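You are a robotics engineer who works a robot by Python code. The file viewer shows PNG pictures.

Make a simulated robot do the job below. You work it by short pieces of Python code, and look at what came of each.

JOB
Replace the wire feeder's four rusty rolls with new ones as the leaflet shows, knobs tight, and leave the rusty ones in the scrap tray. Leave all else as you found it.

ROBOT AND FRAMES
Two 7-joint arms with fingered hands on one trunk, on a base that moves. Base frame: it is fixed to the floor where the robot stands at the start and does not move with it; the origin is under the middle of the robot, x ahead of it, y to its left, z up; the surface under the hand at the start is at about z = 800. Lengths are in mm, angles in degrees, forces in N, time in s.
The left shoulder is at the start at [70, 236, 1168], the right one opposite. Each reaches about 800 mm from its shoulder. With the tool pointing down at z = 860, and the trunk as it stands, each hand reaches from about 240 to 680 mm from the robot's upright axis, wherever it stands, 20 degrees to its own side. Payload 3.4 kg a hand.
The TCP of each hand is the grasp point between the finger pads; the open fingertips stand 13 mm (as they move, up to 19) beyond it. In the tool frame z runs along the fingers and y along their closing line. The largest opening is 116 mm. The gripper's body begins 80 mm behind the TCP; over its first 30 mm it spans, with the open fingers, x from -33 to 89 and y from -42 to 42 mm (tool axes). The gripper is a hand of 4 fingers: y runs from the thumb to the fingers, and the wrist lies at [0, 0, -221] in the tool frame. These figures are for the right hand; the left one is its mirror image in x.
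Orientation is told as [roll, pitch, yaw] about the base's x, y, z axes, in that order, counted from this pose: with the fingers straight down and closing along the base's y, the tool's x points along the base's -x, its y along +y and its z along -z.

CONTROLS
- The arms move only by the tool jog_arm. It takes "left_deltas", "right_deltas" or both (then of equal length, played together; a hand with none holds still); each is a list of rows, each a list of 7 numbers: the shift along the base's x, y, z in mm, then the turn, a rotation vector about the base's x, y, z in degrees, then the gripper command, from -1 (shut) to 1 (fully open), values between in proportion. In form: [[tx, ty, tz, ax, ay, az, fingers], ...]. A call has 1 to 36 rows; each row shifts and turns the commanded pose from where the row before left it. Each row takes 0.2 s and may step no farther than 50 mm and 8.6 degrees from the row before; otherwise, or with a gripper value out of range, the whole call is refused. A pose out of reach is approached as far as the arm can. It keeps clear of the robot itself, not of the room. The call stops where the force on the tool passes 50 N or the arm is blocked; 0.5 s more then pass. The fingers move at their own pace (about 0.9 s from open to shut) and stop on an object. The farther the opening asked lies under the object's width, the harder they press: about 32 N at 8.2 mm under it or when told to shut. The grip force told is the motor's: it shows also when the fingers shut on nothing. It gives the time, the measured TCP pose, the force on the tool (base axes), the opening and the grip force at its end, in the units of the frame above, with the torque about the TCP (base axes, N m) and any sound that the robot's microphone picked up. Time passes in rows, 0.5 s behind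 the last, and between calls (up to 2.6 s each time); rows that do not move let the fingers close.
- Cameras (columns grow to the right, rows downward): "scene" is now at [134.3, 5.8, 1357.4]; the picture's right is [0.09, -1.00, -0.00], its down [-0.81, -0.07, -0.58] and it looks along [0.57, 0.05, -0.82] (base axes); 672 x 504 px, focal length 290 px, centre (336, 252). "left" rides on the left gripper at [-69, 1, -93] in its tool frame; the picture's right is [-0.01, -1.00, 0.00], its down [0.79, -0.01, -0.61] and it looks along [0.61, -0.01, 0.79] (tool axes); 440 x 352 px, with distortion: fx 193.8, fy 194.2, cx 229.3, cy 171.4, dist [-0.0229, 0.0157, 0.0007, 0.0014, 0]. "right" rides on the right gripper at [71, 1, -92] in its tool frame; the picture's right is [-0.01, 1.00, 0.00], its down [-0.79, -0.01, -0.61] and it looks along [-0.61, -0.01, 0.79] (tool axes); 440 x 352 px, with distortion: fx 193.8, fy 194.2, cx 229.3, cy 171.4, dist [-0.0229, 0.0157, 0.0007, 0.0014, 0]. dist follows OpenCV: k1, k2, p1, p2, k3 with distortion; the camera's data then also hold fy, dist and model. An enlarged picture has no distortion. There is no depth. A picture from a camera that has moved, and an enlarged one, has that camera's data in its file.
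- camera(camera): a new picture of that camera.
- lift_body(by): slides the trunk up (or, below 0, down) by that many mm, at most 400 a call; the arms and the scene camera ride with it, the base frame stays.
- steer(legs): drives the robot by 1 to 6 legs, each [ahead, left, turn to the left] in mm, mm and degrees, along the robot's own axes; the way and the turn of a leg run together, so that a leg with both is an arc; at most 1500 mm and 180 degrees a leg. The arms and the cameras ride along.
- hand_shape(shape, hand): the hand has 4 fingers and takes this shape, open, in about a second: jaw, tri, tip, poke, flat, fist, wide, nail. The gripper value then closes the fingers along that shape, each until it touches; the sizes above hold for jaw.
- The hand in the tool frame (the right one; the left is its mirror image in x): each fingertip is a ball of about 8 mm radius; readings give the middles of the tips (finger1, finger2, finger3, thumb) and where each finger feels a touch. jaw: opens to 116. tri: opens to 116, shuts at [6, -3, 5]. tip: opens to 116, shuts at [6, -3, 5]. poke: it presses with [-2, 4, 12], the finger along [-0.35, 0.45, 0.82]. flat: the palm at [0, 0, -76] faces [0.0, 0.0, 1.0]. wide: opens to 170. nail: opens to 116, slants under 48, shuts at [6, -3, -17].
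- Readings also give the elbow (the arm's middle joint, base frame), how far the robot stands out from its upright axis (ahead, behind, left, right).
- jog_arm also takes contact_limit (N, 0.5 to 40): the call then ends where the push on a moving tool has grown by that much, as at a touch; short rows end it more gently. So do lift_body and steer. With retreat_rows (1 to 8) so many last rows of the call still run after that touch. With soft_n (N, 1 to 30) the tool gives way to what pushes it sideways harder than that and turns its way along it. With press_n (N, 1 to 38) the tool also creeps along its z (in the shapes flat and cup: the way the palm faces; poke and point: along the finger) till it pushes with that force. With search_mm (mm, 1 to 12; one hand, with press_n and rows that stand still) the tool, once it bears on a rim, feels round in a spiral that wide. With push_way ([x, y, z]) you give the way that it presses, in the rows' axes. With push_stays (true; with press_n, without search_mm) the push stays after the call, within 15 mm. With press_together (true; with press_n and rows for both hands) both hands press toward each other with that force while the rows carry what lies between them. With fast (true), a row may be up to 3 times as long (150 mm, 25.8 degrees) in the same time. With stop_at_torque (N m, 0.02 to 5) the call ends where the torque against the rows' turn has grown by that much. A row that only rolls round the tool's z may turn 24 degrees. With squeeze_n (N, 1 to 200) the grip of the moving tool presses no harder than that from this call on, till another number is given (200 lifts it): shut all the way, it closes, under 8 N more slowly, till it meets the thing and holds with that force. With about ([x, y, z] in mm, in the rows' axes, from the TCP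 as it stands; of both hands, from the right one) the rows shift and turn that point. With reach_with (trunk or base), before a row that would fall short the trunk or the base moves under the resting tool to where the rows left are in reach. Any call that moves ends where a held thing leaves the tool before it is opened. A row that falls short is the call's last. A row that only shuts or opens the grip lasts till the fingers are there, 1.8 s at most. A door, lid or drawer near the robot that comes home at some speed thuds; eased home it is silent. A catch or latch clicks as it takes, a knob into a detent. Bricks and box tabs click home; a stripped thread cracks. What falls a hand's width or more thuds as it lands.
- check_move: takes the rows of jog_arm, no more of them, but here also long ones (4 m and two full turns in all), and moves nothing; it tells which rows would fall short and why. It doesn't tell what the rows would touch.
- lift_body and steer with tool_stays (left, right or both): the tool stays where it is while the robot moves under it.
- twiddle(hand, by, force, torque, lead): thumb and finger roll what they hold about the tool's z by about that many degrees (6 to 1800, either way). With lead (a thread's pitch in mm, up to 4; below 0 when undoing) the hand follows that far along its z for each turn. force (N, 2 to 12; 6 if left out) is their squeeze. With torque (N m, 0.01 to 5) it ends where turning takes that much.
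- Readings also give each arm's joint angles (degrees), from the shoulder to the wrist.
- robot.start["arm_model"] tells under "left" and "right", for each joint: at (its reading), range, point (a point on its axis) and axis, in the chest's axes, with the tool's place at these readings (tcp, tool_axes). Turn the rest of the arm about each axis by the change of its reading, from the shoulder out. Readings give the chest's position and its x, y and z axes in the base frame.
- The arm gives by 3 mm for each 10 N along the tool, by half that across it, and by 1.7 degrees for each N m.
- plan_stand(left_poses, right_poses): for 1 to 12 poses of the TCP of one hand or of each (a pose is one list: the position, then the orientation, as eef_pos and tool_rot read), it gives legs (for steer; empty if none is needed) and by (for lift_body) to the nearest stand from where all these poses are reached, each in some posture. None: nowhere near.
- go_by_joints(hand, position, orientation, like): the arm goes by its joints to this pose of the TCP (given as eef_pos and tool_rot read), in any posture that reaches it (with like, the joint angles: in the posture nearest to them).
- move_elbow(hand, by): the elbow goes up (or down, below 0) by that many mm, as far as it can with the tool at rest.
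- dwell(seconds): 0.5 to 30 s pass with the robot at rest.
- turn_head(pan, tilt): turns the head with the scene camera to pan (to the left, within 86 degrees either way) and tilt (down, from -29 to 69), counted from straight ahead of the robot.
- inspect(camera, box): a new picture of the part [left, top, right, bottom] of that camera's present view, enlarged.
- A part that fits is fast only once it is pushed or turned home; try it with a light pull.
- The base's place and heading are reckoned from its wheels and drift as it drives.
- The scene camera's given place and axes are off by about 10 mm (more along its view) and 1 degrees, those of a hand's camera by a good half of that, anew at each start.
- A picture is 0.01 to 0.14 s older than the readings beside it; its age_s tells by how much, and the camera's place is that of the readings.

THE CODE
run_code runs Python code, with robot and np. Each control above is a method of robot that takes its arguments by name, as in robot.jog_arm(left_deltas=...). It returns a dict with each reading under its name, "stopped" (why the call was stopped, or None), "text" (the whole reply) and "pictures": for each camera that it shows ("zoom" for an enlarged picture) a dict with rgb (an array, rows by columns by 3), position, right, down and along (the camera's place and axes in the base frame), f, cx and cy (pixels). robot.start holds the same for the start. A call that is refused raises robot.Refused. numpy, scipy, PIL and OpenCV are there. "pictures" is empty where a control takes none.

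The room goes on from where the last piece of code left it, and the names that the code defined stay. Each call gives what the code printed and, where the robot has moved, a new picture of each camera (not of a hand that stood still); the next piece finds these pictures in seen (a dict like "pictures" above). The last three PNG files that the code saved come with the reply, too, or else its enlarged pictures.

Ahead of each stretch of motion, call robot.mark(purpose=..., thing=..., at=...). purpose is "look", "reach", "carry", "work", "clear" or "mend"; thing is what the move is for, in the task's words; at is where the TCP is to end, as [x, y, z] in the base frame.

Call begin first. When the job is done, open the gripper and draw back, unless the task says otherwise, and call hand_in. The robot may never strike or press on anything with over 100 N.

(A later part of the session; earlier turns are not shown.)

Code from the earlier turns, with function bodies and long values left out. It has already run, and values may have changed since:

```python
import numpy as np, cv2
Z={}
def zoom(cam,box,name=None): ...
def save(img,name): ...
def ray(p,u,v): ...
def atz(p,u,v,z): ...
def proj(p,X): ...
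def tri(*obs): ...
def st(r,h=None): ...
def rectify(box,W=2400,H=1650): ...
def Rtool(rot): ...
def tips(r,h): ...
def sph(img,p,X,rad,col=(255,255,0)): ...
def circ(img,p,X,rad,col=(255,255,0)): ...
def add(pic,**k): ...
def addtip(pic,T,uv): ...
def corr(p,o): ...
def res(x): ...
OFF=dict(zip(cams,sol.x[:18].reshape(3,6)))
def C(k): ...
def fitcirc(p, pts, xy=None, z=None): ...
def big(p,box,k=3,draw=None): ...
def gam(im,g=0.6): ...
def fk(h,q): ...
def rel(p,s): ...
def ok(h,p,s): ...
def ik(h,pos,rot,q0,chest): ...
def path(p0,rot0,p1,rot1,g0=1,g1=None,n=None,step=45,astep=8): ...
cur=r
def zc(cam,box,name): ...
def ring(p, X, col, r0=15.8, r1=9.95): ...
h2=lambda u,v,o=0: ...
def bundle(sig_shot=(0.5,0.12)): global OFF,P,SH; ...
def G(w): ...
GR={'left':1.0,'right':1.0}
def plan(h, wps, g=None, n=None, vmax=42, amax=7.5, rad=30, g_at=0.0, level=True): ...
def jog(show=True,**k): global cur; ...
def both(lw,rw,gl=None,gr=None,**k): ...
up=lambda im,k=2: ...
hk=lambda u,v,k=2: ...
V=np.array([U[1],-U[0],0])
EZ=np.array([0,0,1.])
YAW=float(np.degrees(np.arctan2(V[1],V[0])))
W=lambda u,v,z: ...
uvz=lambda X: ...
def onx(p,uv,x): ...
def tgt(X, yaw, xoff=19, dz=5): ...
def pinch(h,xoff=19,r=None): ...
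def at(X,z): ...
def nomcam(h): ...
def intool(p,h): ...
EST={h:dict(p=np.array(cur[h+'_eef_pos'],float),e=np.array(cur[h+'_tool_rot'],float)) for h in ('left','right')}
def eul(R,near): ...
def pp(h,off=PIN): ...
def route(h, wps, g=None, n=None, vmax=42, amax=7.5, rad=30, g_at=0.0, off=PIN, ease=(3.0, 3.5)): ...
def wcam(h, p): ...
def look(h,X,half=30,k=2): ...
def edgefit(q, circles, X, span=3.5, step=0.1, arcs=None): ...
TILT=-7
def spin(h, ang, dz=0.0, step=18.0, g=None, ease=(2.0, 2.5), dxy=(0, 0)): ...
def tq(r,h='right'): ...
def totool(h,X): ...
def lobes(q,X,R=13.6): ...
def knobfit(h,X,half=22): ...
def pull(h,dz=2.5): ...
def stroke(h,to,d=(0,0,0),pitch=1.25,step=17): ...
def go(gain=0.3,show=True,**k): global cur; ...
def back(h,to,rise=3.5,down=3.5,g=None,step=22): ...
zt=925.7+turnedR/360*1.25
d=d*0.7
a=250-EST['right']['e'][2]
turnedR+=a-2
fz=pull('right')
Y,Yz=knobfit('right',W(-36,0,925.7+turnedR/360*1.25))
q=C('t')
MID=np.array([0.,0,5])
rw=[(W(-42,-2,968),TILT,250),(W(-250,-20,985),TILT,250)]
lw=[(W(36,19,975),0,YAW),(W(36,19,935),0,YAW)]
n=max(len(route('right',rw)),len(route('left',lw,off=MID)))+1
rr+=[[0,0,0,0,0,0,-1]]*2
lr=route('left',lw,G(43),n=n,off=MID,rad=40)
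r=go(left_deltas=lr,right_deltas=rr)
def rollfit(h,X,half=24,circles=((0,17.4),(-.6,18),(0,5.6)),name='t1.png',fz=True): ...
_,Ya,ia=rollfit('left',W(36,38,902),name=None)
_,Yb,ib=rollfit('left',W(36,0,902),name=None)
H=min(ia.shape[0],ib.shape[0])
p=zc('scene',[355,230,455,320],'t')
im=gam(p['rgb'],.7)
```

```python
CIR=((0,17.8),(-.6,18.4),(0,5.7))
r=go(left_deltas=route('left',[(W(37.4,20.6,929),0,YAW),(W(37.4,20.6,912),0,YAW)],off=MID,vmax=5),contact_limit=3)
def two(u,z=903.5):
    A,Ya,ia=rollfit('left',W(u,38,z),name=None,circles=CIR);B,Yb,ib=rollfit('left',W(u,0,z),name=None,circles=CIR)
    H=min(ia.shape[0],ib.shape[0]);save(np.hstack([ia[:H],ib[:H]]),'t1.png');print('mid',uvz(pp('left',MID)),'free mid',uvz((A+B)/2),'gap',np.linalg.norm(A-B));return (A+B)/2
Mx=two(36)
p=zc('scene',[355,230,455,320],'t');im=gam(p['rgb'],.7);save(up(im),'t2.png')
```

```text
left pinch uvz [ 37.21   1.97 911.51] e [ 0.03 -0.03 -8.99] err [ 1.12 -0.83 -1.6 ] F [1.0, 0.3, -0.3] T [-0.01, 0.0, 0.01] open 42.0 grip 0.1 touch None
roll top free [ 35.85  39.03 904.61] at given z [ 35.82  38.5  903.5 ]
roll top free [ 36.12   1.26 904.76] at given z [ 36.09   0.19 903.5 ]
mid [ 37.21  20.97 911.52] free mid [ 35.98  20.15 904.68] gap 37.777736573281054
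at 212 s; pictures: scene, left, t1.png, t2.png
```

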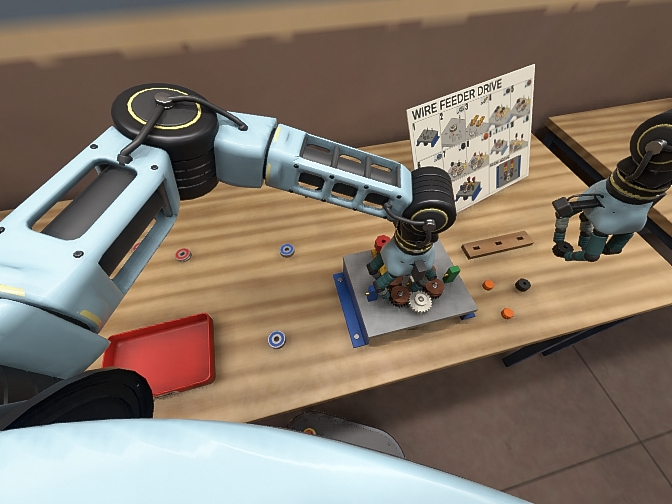

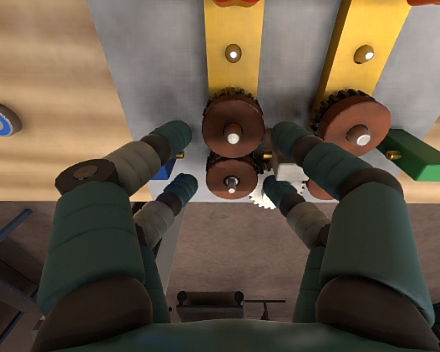

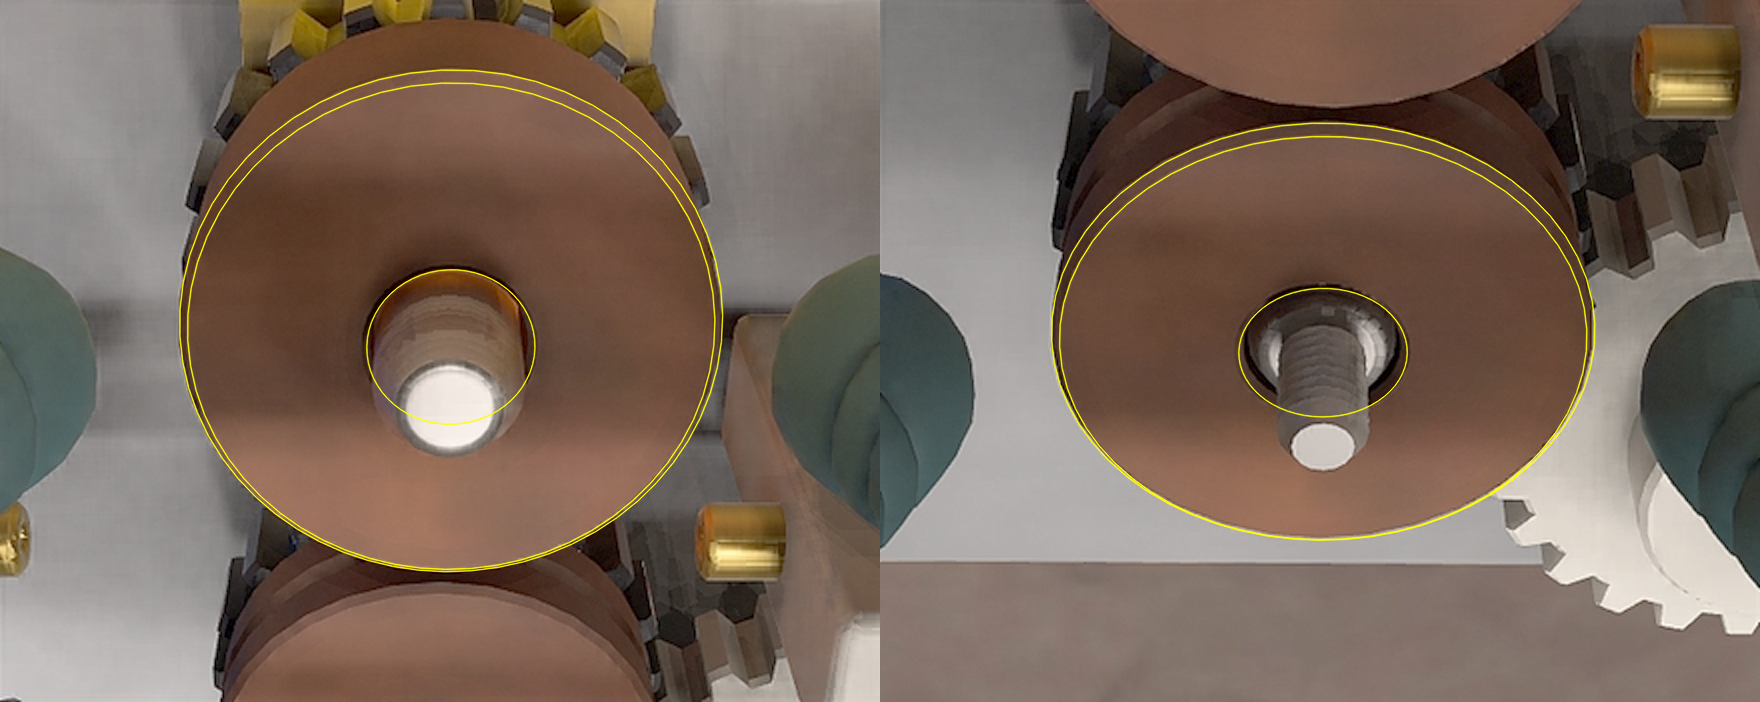

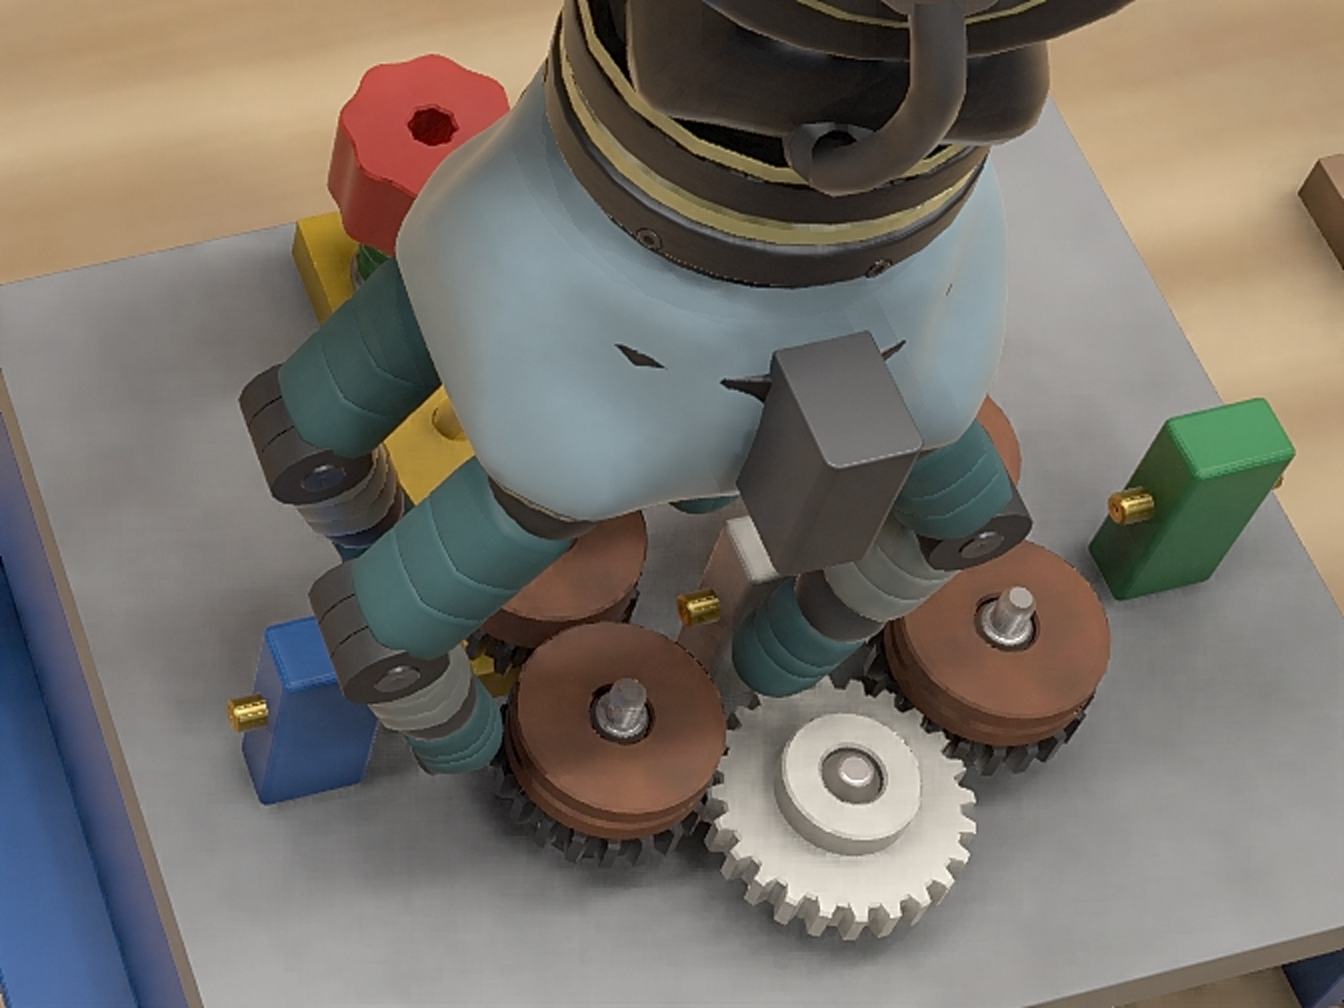

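```python
d=Mx-pp('left',MID);d[2]=0
g=GR['left']
r=go(left_deltas=[[*(d*.5+[0,0,-2]),0,0,0,g],[*(d*.5+[0,0,-2]),0,0,0,g]]+[[0,0,-1.2,0,0,0,g]]*6,contact_limit=1.8);print(r['left_fingertips'])
Mx=two(36)
```

```text
left pinch uvz [ 35.96   0.79 900.3 ] e [ 0.05 -0.05 -8.99] err [-1.21  0.1  -0.02] F [-0.3, 0.5, 1.6] T [-0.03, 0.04, 0.01] open 42.0 grip 0.1 touch [None, None, [22.3, -32.0, 12.8], None]
[[-19.1, 29.7, 4.7], [19.1, 28.8, 4.7], [18.8, -29.4, 4.2], [-18.9, -30.0, 5.6]]
roll top free [ 35.69  39.93 903.06] at given z [ 35.7   40.16 903.5 ]
roll top free [ 36.01   2.51 903.48] at given z [ 36.01   2.53 903.5 ]
mid [ 35.96  19.79 900.31] free mid [ 35.85  21.22 903.27] gap 37.42417663585878
at 214 s; pictures: scene, left, t1.png
```

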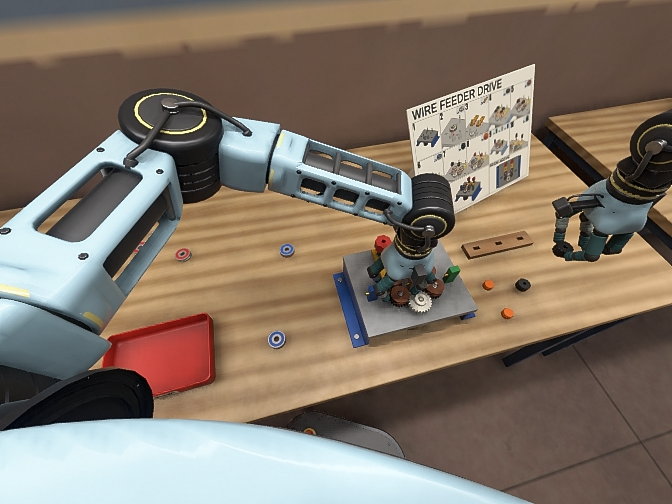

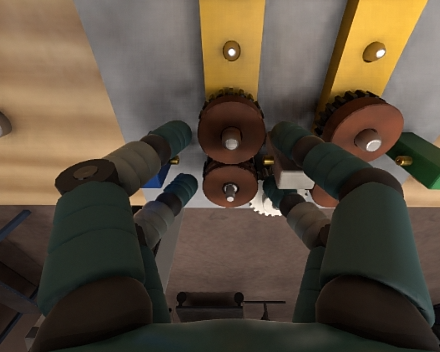

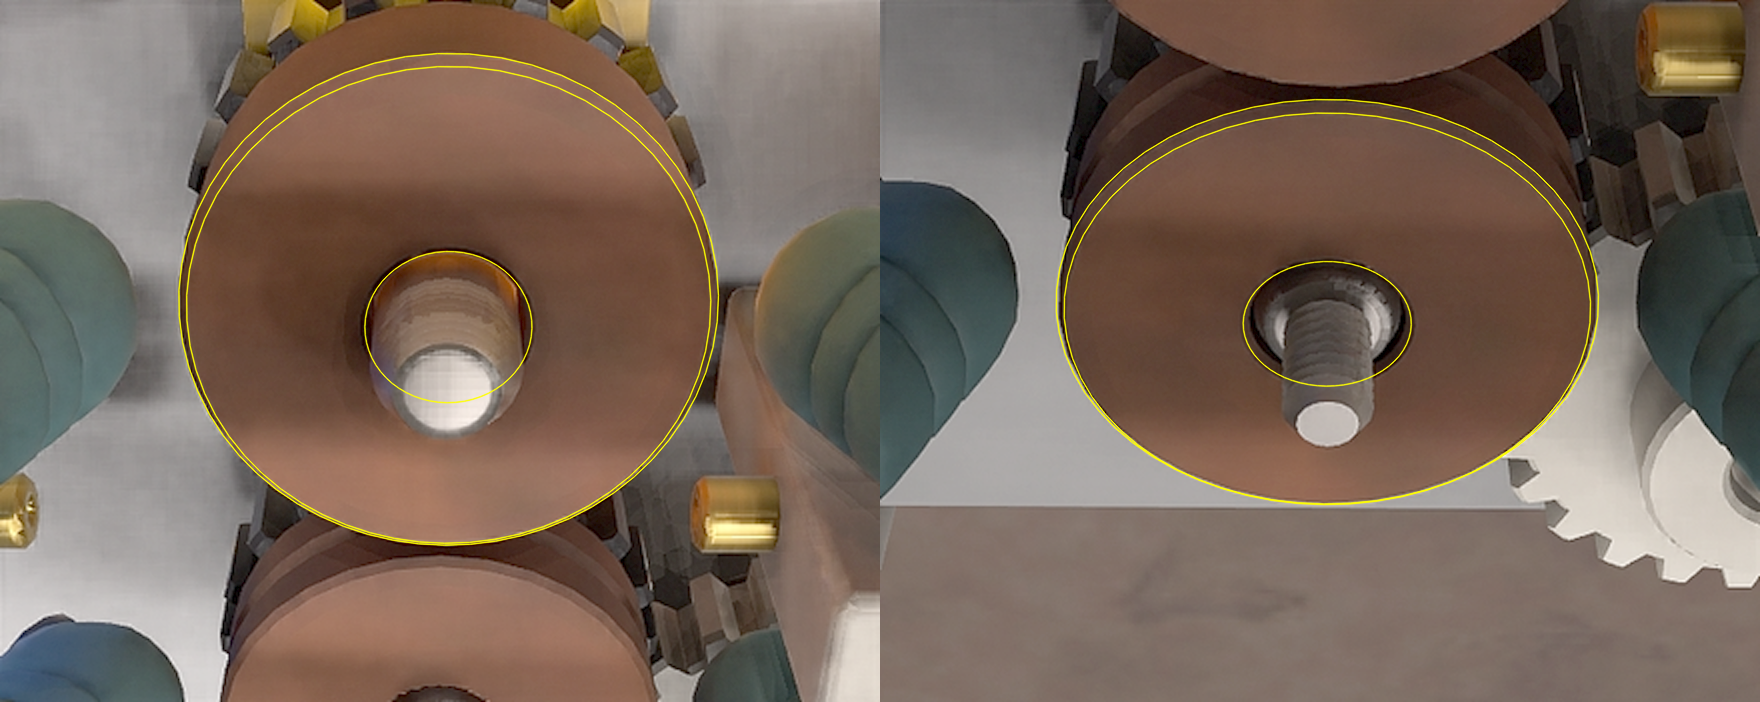

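```python
d=1.2*V+0.5*EZ
robot.mark(purpose='work',thing='left rusty rolls',at=list(W(36,20,935)))
r=go(left_deltas=[[*d,0,0,0,g],[0,0,0,0,0,0,-1],[0,0,0,0,0,0,-1],[0,0,0,0,0,0,-1]],squeeze_n=22);print(r['left_fingertips'])
Mx=two(36)
```

```text
left pinch uvz [ 36.11   1.77 900.85] e [ 0.07 -0.07 -9.02] err [-0.63  0.56  0.19] F [0.26, 0.09, 0.17] T [0.03, -0.02, -0.01] open 31.9 grip 14.8 touch [[-18.2, 18.3, 4.6], [20.1, 17.7, 3.4], [19.8, -19.4, 3.9], [-18.7, -17.9, 3.8]]
[[-19.0, 22.8, 5.1], [18.4, 21.5, 3.7], [19.1, -23.0, 4.3], [-19.0, -23.3, 4.3]]
roll top free [ 36.16  39.79 904.27] at given z [ 36.16  39.39 903.5 ]
roll top free [ 35.4    0.97 903.89] at given z [ 35.39   0.6  903.5 ]
mid [ 36.1   20.77 900.87] free mid [ 35.78  20.38 904.08] gap 38.832784525210904
at 216 s; pictures: scene, left, t1.png
```

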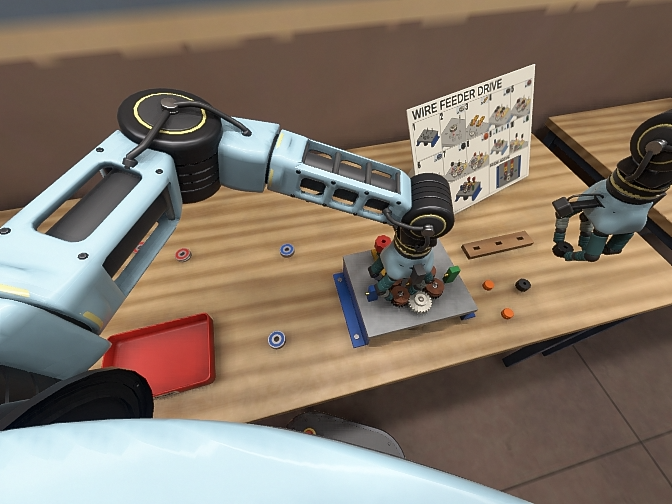

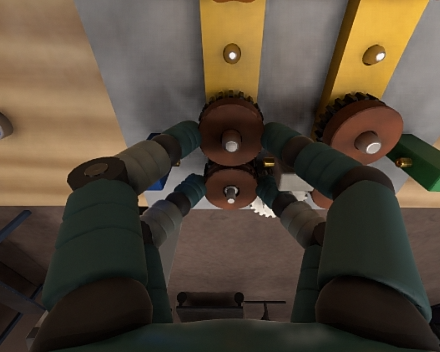

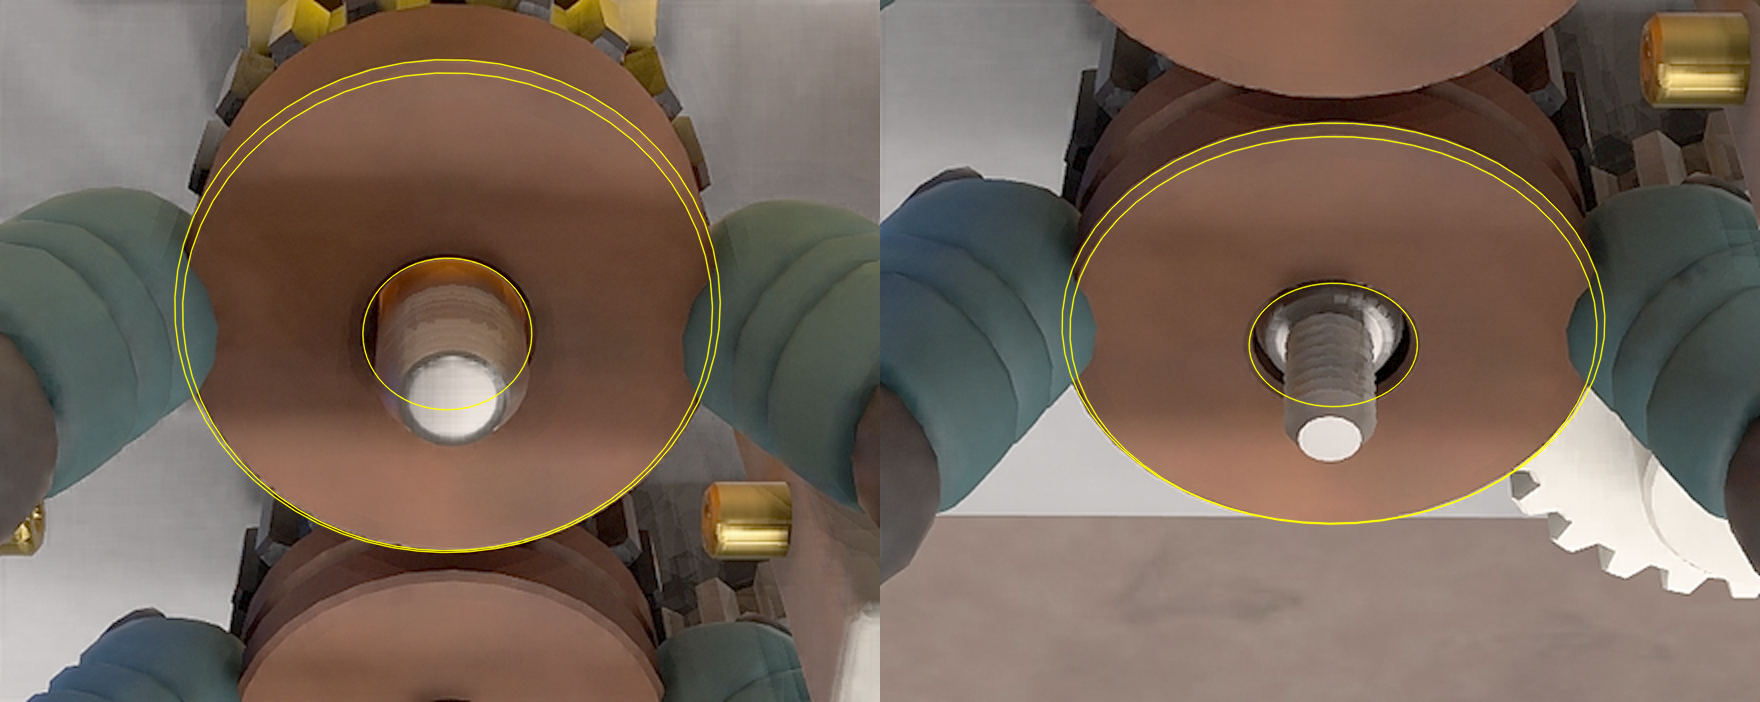

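```python
r=go(left_deltas=[[0,0,z,0,0,0,-1] for z in (1,2,3,4,5,5,5,5,5,3)],contact_limit=10);print(r['left_fingertips'])
Mx=two(36,pp('left',MID)[2]+3)
p=zc('scene',[355,230,455,320],'t');im=gam(p['rgb'],.7);save(up(im),'t2.png')
s=corr(seen['scene'],OFF['scene'])
```

```text
left pinch uvz [ 36.59   1.5  938.58] e [ 0.08 -0.08 -9.05] err [-0.64  1.69 -0.87] F [-0.2, 0.1, -2.1] T [-0.02, 0.03, -0.01] open 32.5 grip 22.6 touch [[-18.1, 18.0, 4.3], [19.7, 18.5, 4.0], [20.3, -18.4, 3.9], [-19.1, -18.5, 4.2]]
[[-18.5, 23.2, 3.5], [18.4, 21.5, 3.7], [19.1, -23.0, 4.3], [-19.0, -23.3, 4.3]]
roll top free [ 36.39  39.75 942.34] at given z [ 36.38  39.36 941.61]
roll top free [ 35.99   0.33 941.7 ] at given z [ 35.99   0.25 941.61]
mid [ 36.57  20.5  938.61] free mid [ 36.19  20.04 942.02] gap 39.42222339670627
at 219 s; pictures: scene, left, t1.png, t2.png
```

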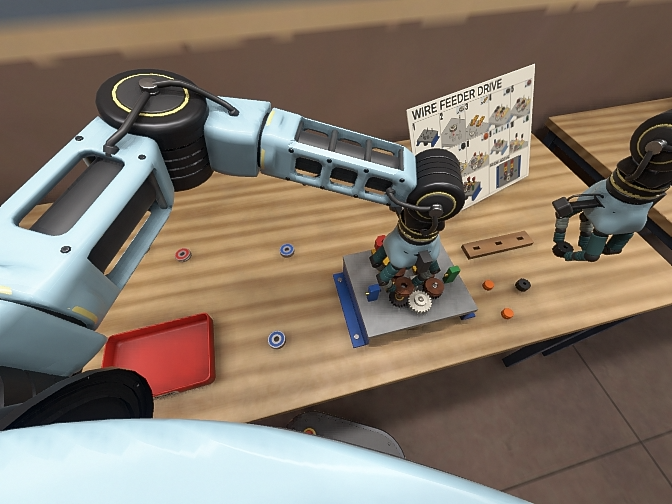

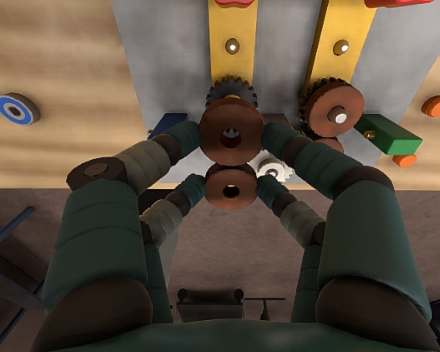

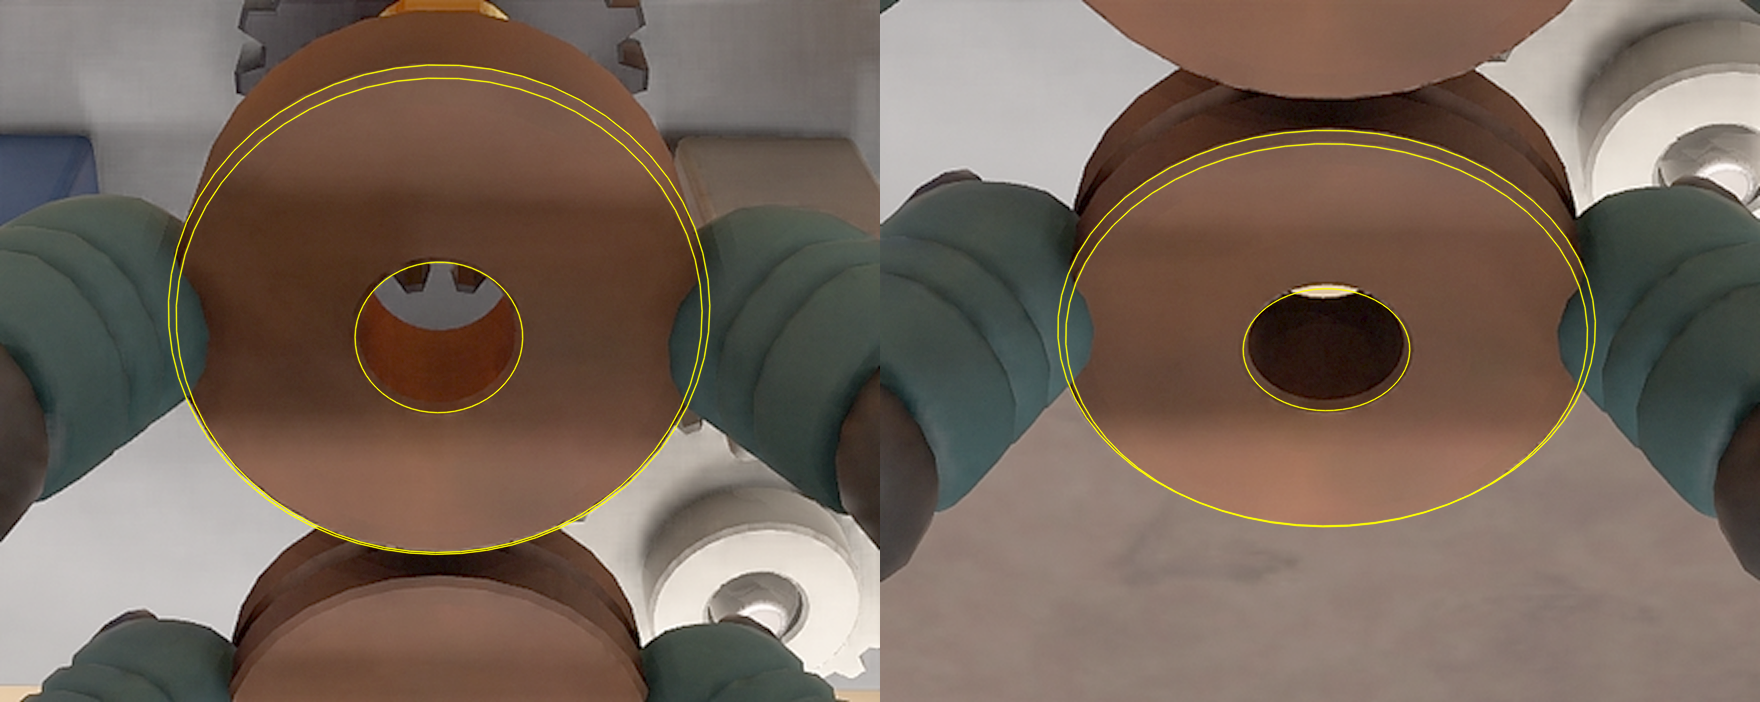

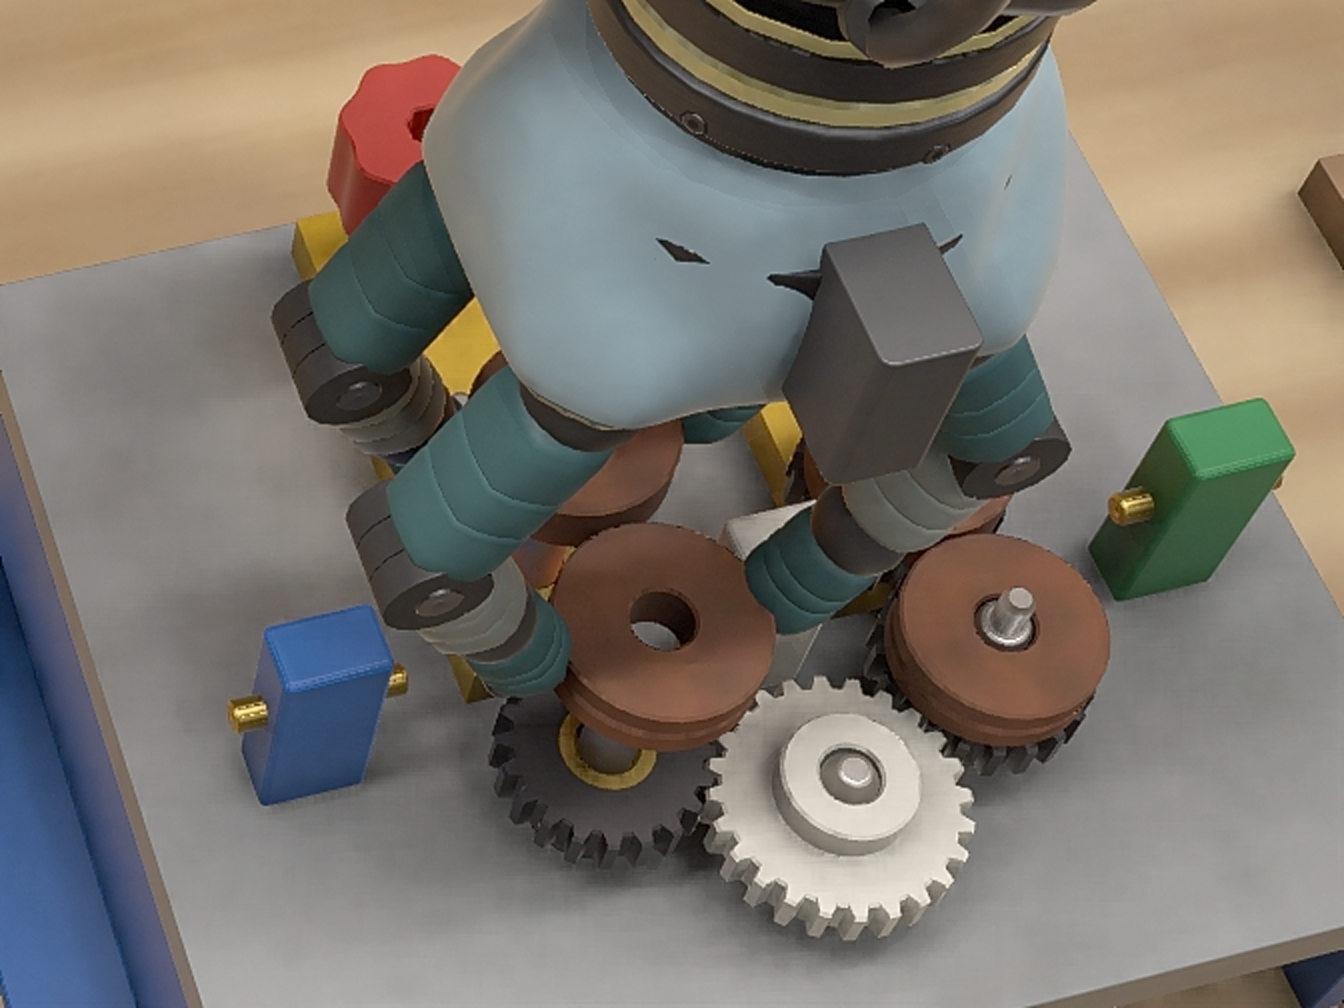

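```python
p=zc('scene',[90,295,230,400],'stray');save(p['rgb'],'t1.png')
save(up(Z['ltray']['rgb']),'t2.png')
print(cur['chest position'],cur['left_joint angles'])
```

```text
[77.6, 118.6, 1222.0] [93.8, 11.3, -103.5, 94.9, -87.7, 77.0, 20.8]
at 219 s; pictures: t1.png, t2.png
```

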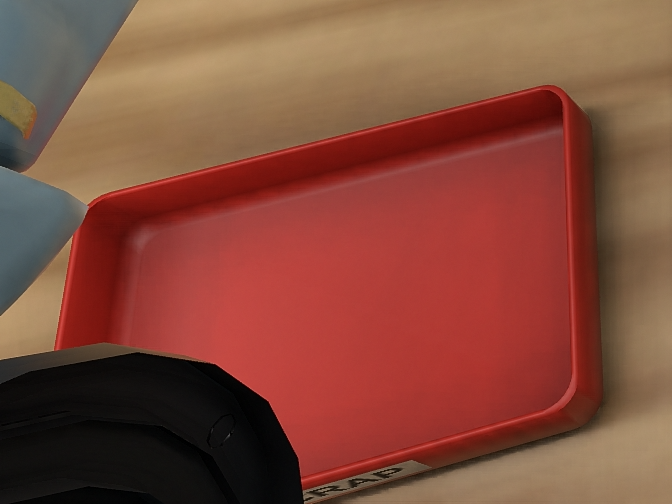

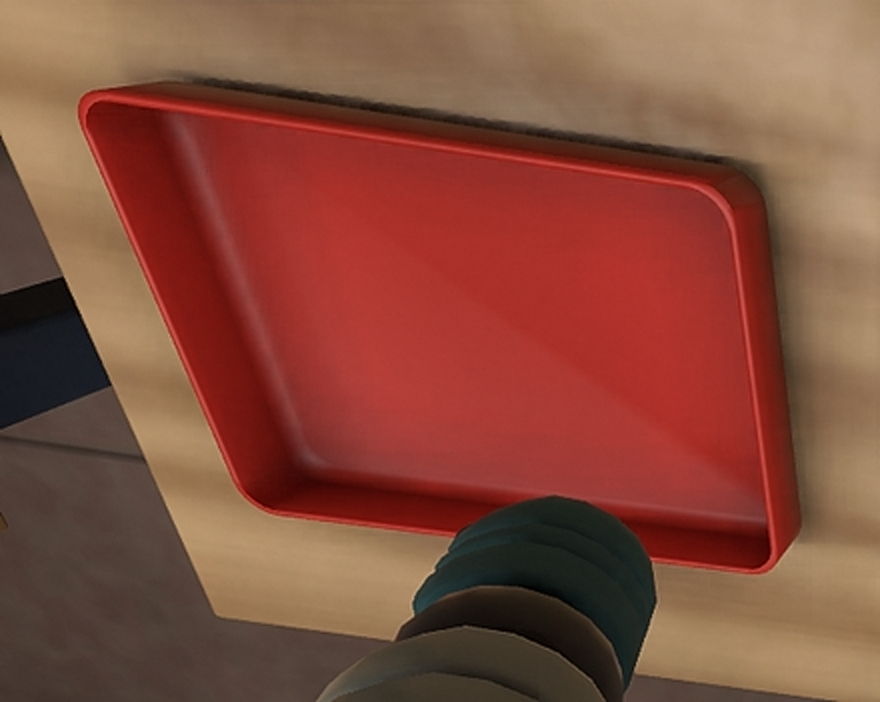

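```python
A,B_=C('stray'),C('ltray')
X1,e1=tri((A,562,91),(B_,*hk(722,197)));X2,e2=tri((A,567,401),(B_,*hk(771,568)));X3,e3=tri((A,90,203),(B_,*hk(86,102)))
print(X1,e1,X2,e2,X3,e3,atz(B_,*hk(252,503),X1[2]))
g=-1
def tryroute(h,wps,**k):
    rows=route(h,wps,**k);print(len(rows),robot.check_move(**{h+'_deltas':rows})['text'].split('\n'+h+' fingertips')[0][:300]);return rows
rows=tryroute('left',[(W(60,19,955),0,YAW),([450,-20,950],0,YAW),([510,150,880],0,YAW),([492,300,852],0,YAW),([482,368,850],0,YAW),([482,368,822],0,YAW)],off=MID,rad=40)
```

```text
[513.03 224.07 831.61] [0.06, 0.06] [381.7  241.84 832.84] [0.78, 0.78] [538.46 413.01 834.68] [0.57, 0.57] [406.6  433.66 831.61]
17 every row is in reach
at 219 s; pictures: scene
```

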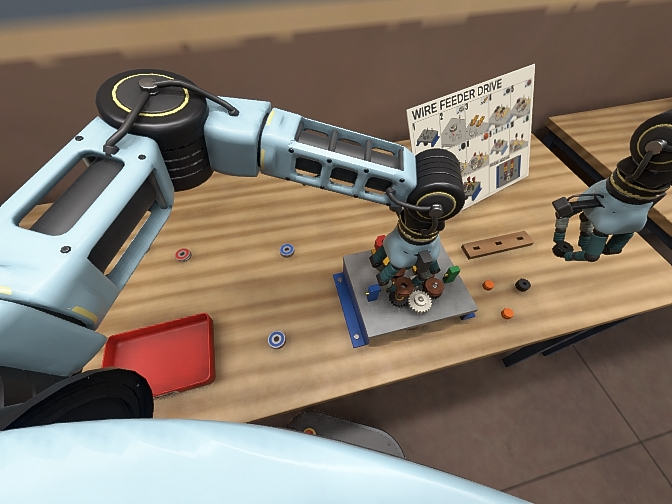

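```python
rows=tryroute('left',[(W(62,19,957),0,YAW),([450,-20,950],0,YAW),([515,150,885],0,YAW),([498,280,864],0,YAW),([480,364,858],0,-8),([480,364,824],0,-8)],off=MID,rad=40,vmax=38)
robot.mark(purpose='carry',thing='left rusty rolls',at=[480,364,818])
r=go(left_deltas=rows)
assert not r['stopped']
r=go(left_deltas=[[0,0,-z,0,0,0,-1] for z in (4,3,2,1.5,1.5,1.5,1.5,1.5,1.5)],contact_limit=2.5);print(pp('left',MID),r['left_joint angles'])
```

```text
18 every row is in reach
left pinch uvz [557.6   11.27 823.74] e [-0.09  0.03 -8.12] err [-3.7  1.1 -0.9] F [0.8, -0.1, -1.0] T [0.01, 0.01, 0.0] open 32.2 grip 22.4 touch [[-18.5, 18.1, 4.5], [20.0, 18.3, 4.2], [20.3, -18.7, 4.2], [-19.1, -17.8, 4.2]]
left pinch uvz [557.48  11.38 813.1 ] e [-0.15  0.05 -8.2 ] err [ 0.31 -0.53  0.02] F [0.5, 0.1, -0.9] T [0.0, -0.02, -0.02] open 32.2 grip 22.5 touch [[-17.8, 17.8, 4.5], [19.9, 17.9, 3.9], [19.4, -18.8, 4.5], [-19.2, -18.2, 4.8]]
  | stopped in row 7 (left hand): the force on the tool changed by as much as was asked; the commanded pose now lies on the row's line, as far along as the tool got
[478.98 364.16 813.09] [86.8, 126.3, -129.2, 131.7, -119.0, 58.5, -48.3]
at 225 s; pictures: scene, left
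```

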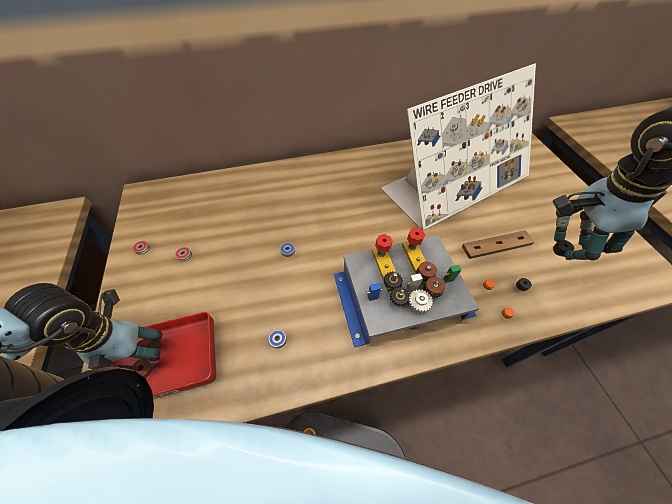

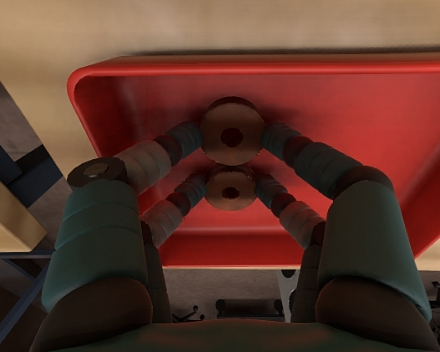

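```python
FAR=np.array([-19.,0,5]);NEW=((0,16.2),(0,10.2),(0,5.8))
robot.mark(purpose='clear',thing='left rusty rolls',at=[480,364,865])
go(left_deltas=[[0,0,0,0,0,0,G(44)]],show=False)
robot.mark(purpose='reach',thing='new red roll',at=[755,361,815])
p0=pp('left',FAR)
rows=tryroute('left',[([p0[0]+2,p0[1],868],0,-8),([700,360,868],0,YAW),([774.5,358,856],0,YAW),([774.5,358,832],0,YAW)],off=FAR,rad=22,vmax=38,g=G(47),g_at=.4)
r=go(left_deltas=rows)
Y,Yz,_=rollfit('left',np.array([774.5,358,810.5]),circles=NEW);print(Y,Yz,pp('left',FAR))
```

```text
12 every row is in reach
left pinch uvz [597.59 285.84 831.11] e [ 0.06  0.03 -8.96] err [ 1.87 -0.97 -3.  ] F [-1.1, 0.0, 0.6] T [0.01, -0.02, 0.04] open 47.7 grip 0.0 touch None
roll top free [596.59 321.05 811.  ] at given z [596.58 320.83 810.5 ]
[772.15 357.15 811.  ] [771.93 357.18 810.5 ] [775.06 357.72 831.09]
at 230 s; pictures: scene, left, t1.png
```

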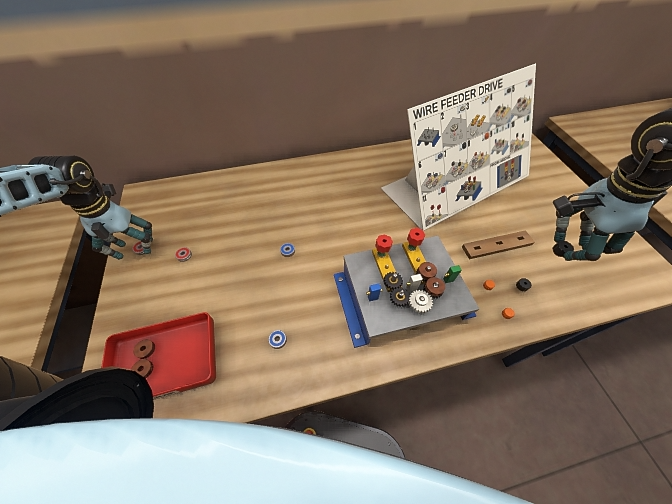

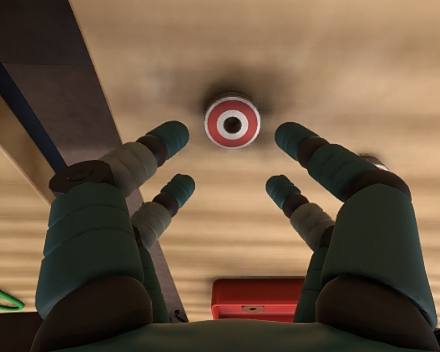

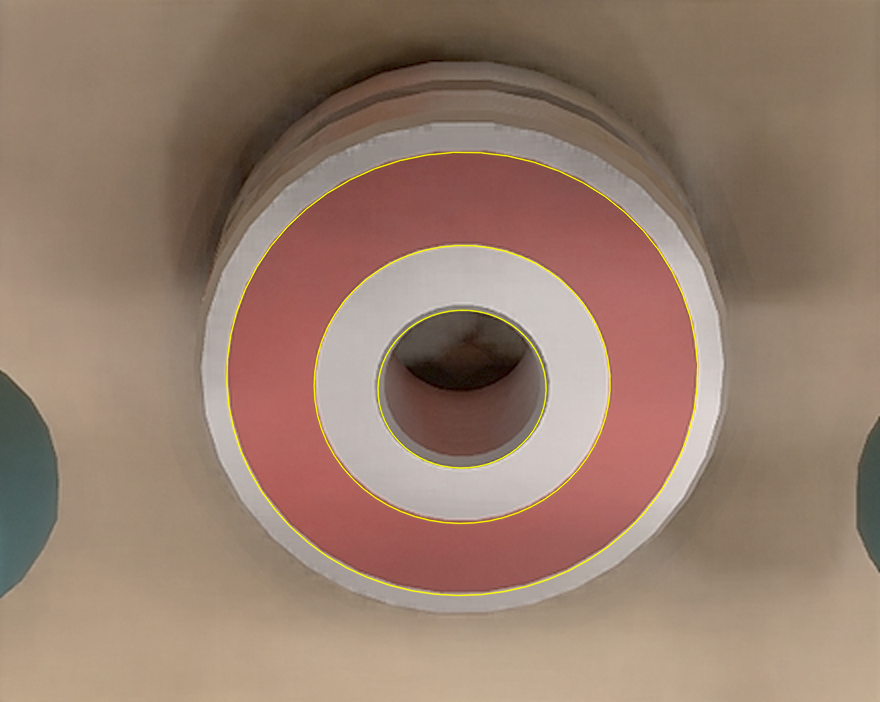

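```python
def pick(Y,off,zt,sq=22):
    h='left';g=GR[h];d=Y-pp(h,off);dz=d[2]+4.0;d[2]=0
    rows=[[*(d*w+[0,0,dz*v]),0,0,0,g] for w,v in ((.3,.15),(.4,.3),(.3,.3),(0,.25))]+[[0,0,-1.2,0,0,0,g]]*7
    r=go(left_deltas=rows,contact_limit=2)
    Y2,_,_=rollfit(h,np.array([Y[0],Y[1],zt]),circles=NEW);d=Y2-pp(h,off);print('offset',d);d[2]=0.4
    assert np.linalg.norm(d)<4
    r=go(left_deltas=[[*d,0,0,0,g]]+[[0,0,0,0,0,0,-1]]*4,squeeze_n=sq);print(r['left_fingertips'])
    Y2,_,_=rollfit(h,np.array([Y[0],Y[1],zt]),circles=NEW);print('in tool',totool(h,Y2))
pick(Y,FAR,811)
```

```text
left pinch uvz [596.99 283.45 809.61] e [ 0.07  0.02 -8.94] err [ 1.52  1.2  -0.01] F [-0.1, 1.1, 2.1] T [-0.02, 0.0, -0.02] open 47.0 grip 0.0 touch [None, None, [18.8, -33.7, 14.0], [-18.8, -35.2, 13.9]]
  | stopped in row 11 (left hand): the force on the tool changed by as much as was asked; the commanded pose now lies on the row's line, as far along as the tool got
roll top free [595.64 321.61 811.06] at given z [595.64 321.58 811.  ]
offset [-0.05 -1.39  1.46]
left pinch uvz [595.28 283.98 809.3 ] e [ 0.08  0.04 -8.93] err [ 1.05 -1.26 -2.42] F [-0.19, -1.01, 2.88] T [-0.05, 0.0, 0.02] open 23.6 grip 0.0 touch [[-19.2, 27.0, 11.6], None, [17.9, -13.4, 14.1], [-17.2, -17.6, 4.8]]
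[[-18.9, 27.6, 5.1], [18.7, 11.2, 4.9], [20.0, -12.5, 4.9], [-18.9, -24.1, 5.6]]
roll top free [596.38 322.55 810.84] at given z [596.38 322.63 811.  ]
in tool [-19.57   1.07   3.42]
at 234 s; pictures: scene, left, t1.png
```

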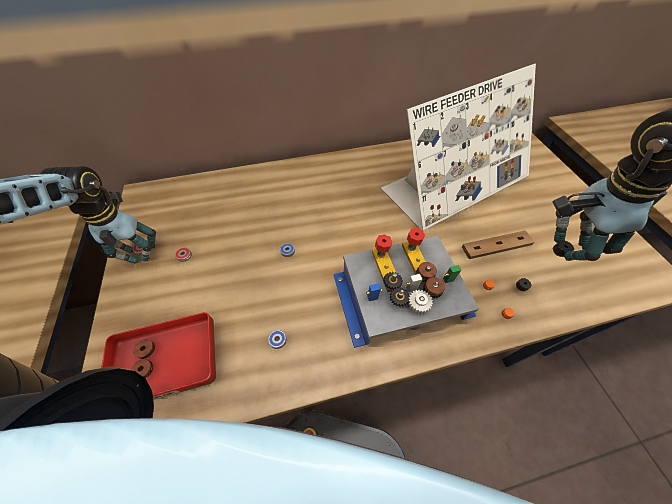

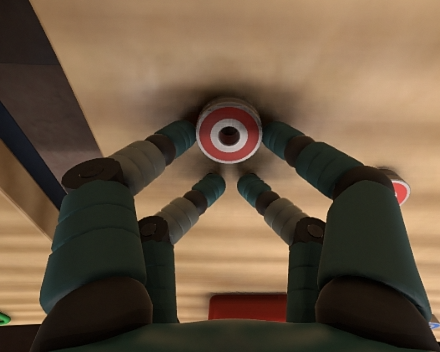

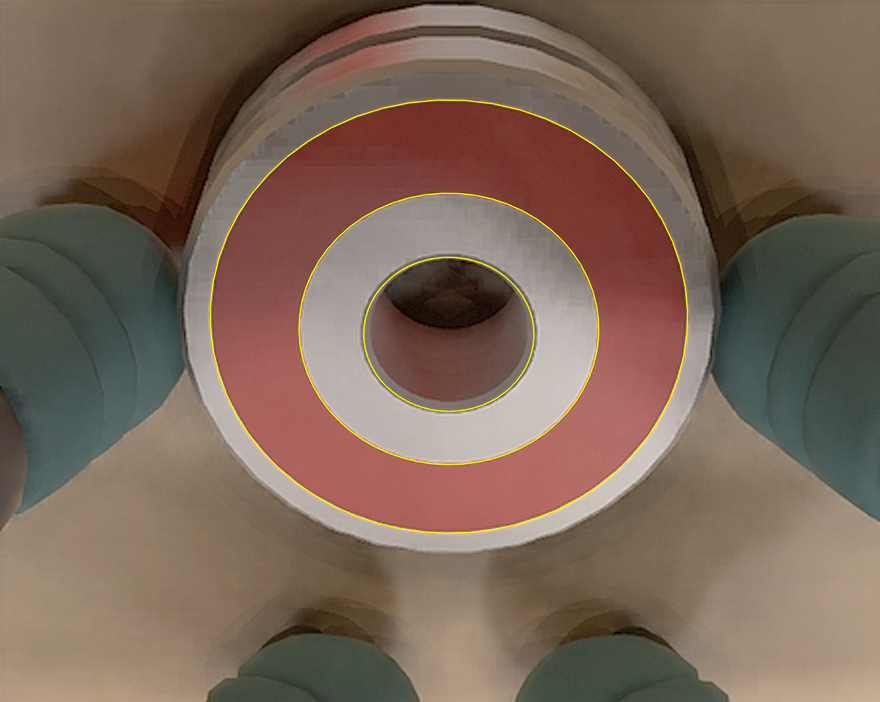

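```python
r=go(left_deltas=[[0,0,0,0,0,0,-1]]*3);print(r['left_fingertips'])
Y2,_,_=rollfit('left',np.array([Y[0],Y[1],811]),circles=NEW);print('in tool',totool('left',Y2))
```

```text
left pinch uvz [595.35 283.61 808.91] e [ 0.15  0.03 -8.92] err [-1.2   0.41 -1.28] F [-0.19, -0.47, 2.17] T [0.07, -0.01, 0.0] open 20.2 grip 21.8 touch [[-17.8, 18.8, 4.9], None, None, [-17.7, -16.7, 2.9]]
[[-18.1, 23.6, 5.4], [19.1, 3.7, 4.6], [19.4, -5.6, 4.1], [-18.2, -21.5, 3.9]]
roll top free [596.31 321.86 810.66] at given z [596.31 322.03 811.  ]
in tool [-19.25   0.93   3.23]
at 235 s; pictures: scene, left, t1.png
```

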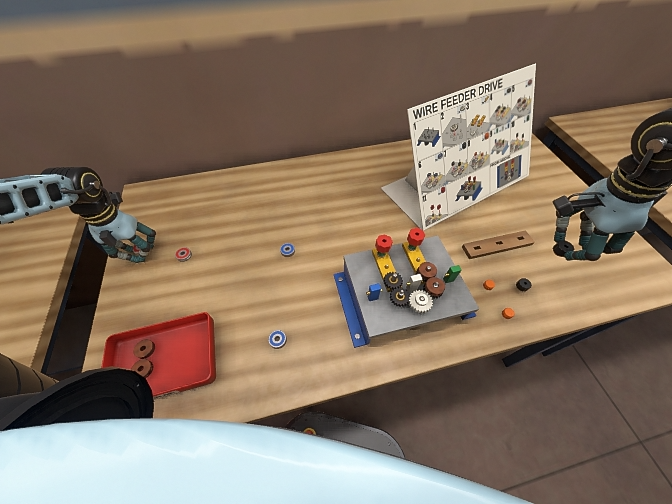

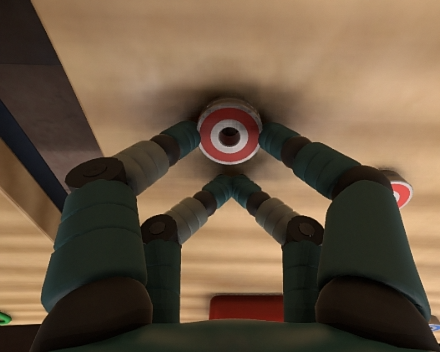

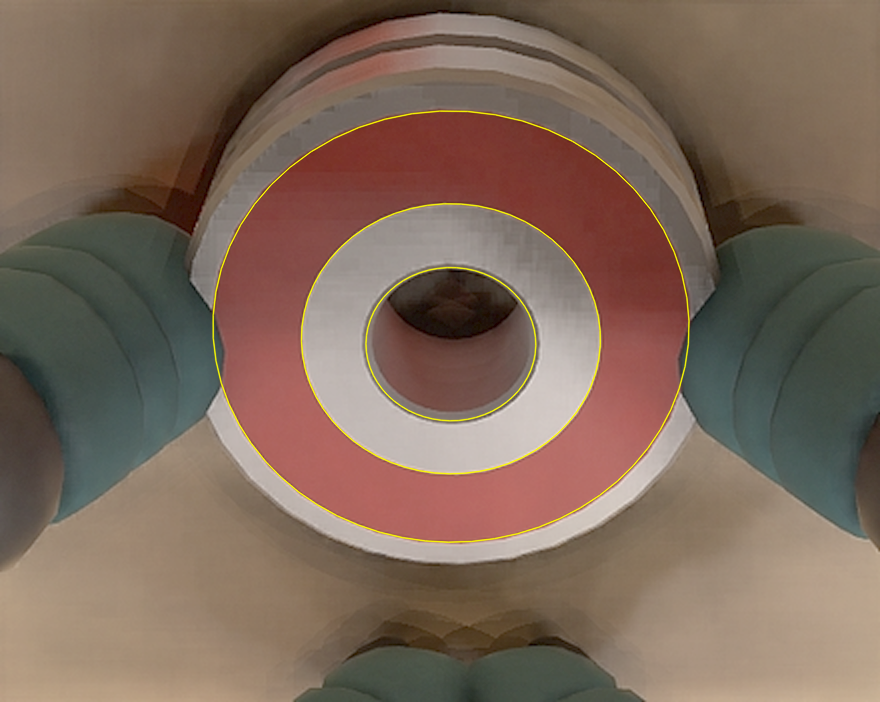

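```python
def heldfit(h,guess):
    X=EST[h]['p']+Rtool(EST[h]['e'])@np.array(guess,float);Y,_,im=rollfit(h,X,circles=NEW,name=None);t=totool(h,Y);print('in tool',t);return t,im
robot.mark(purpose='carry',thing='new red roll',at=list(W(36,-19,906)))
r=go(left_deltas=[[0,0,z,0,0,0,-1] for z in (1.5,3,6,10)])
t1,im=heldfit('left',[-19.2,.9,3.2])
assert abs(t1[2]-3.2)<2.5 and r['left_gripper_force']>12
p0=pp('left',FAR)
rows=tryroute('left',[([p0[0]-15,p0[1]-15,875],0,YAW),([540,40,962],0,YAW),(W(45,2,962),0,YAW),(W(36,0,936),0,YAW)],off=FAR,rad=30,vmax=40)
r=go(left_deltas=rows)
t1,im=heldfit('left',t1)
q=look('left',W(36,38,911),26);a=gam(q['rgb'],.6);circ(a,q,W(36,37.9,911),2.9);save(np.hstack([im[:690],a[:690]]),'t1.png')
```

```text
left pinch uvz [595.35 283.41 828.84] e [ 0.19  0.02 -8.91] err [-0.64  0.08 -1.9 ] F [0.4, -0.2, -0.8] T [0.0, 0.03, 0.01] open 20.2 grip 22.0 touch [[-18.8, 18.7, 4.1], None, None, [-17.9, -17.1, 3.7]]
roll top free [596.4  321.82 831.12] at given z [596.4  321.56 830.62]
in tool [-19.4    1.01   2.7 ]
20 every row is in reach
left pinch uvz [ 36.26 -38.67 936.15] e [-0.06  0.   -8.93] err [-2.05  1.27  0.5 ] F [1.3, -0.1, -1.8] T [-0.01, 0.01, -0.03] open 20.4 grip 22.0 touch [[-19.4, 19.1, 4.4], None, None, [-17.4, -17.0, 3.0]]
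roll top free [ 37.11   0.16 938.56] at given z [ 37.11   0.1  938.44]
in tool [-19.83   0.82   2.59]
at 242 s; pictures: scene, left, t1.png
```

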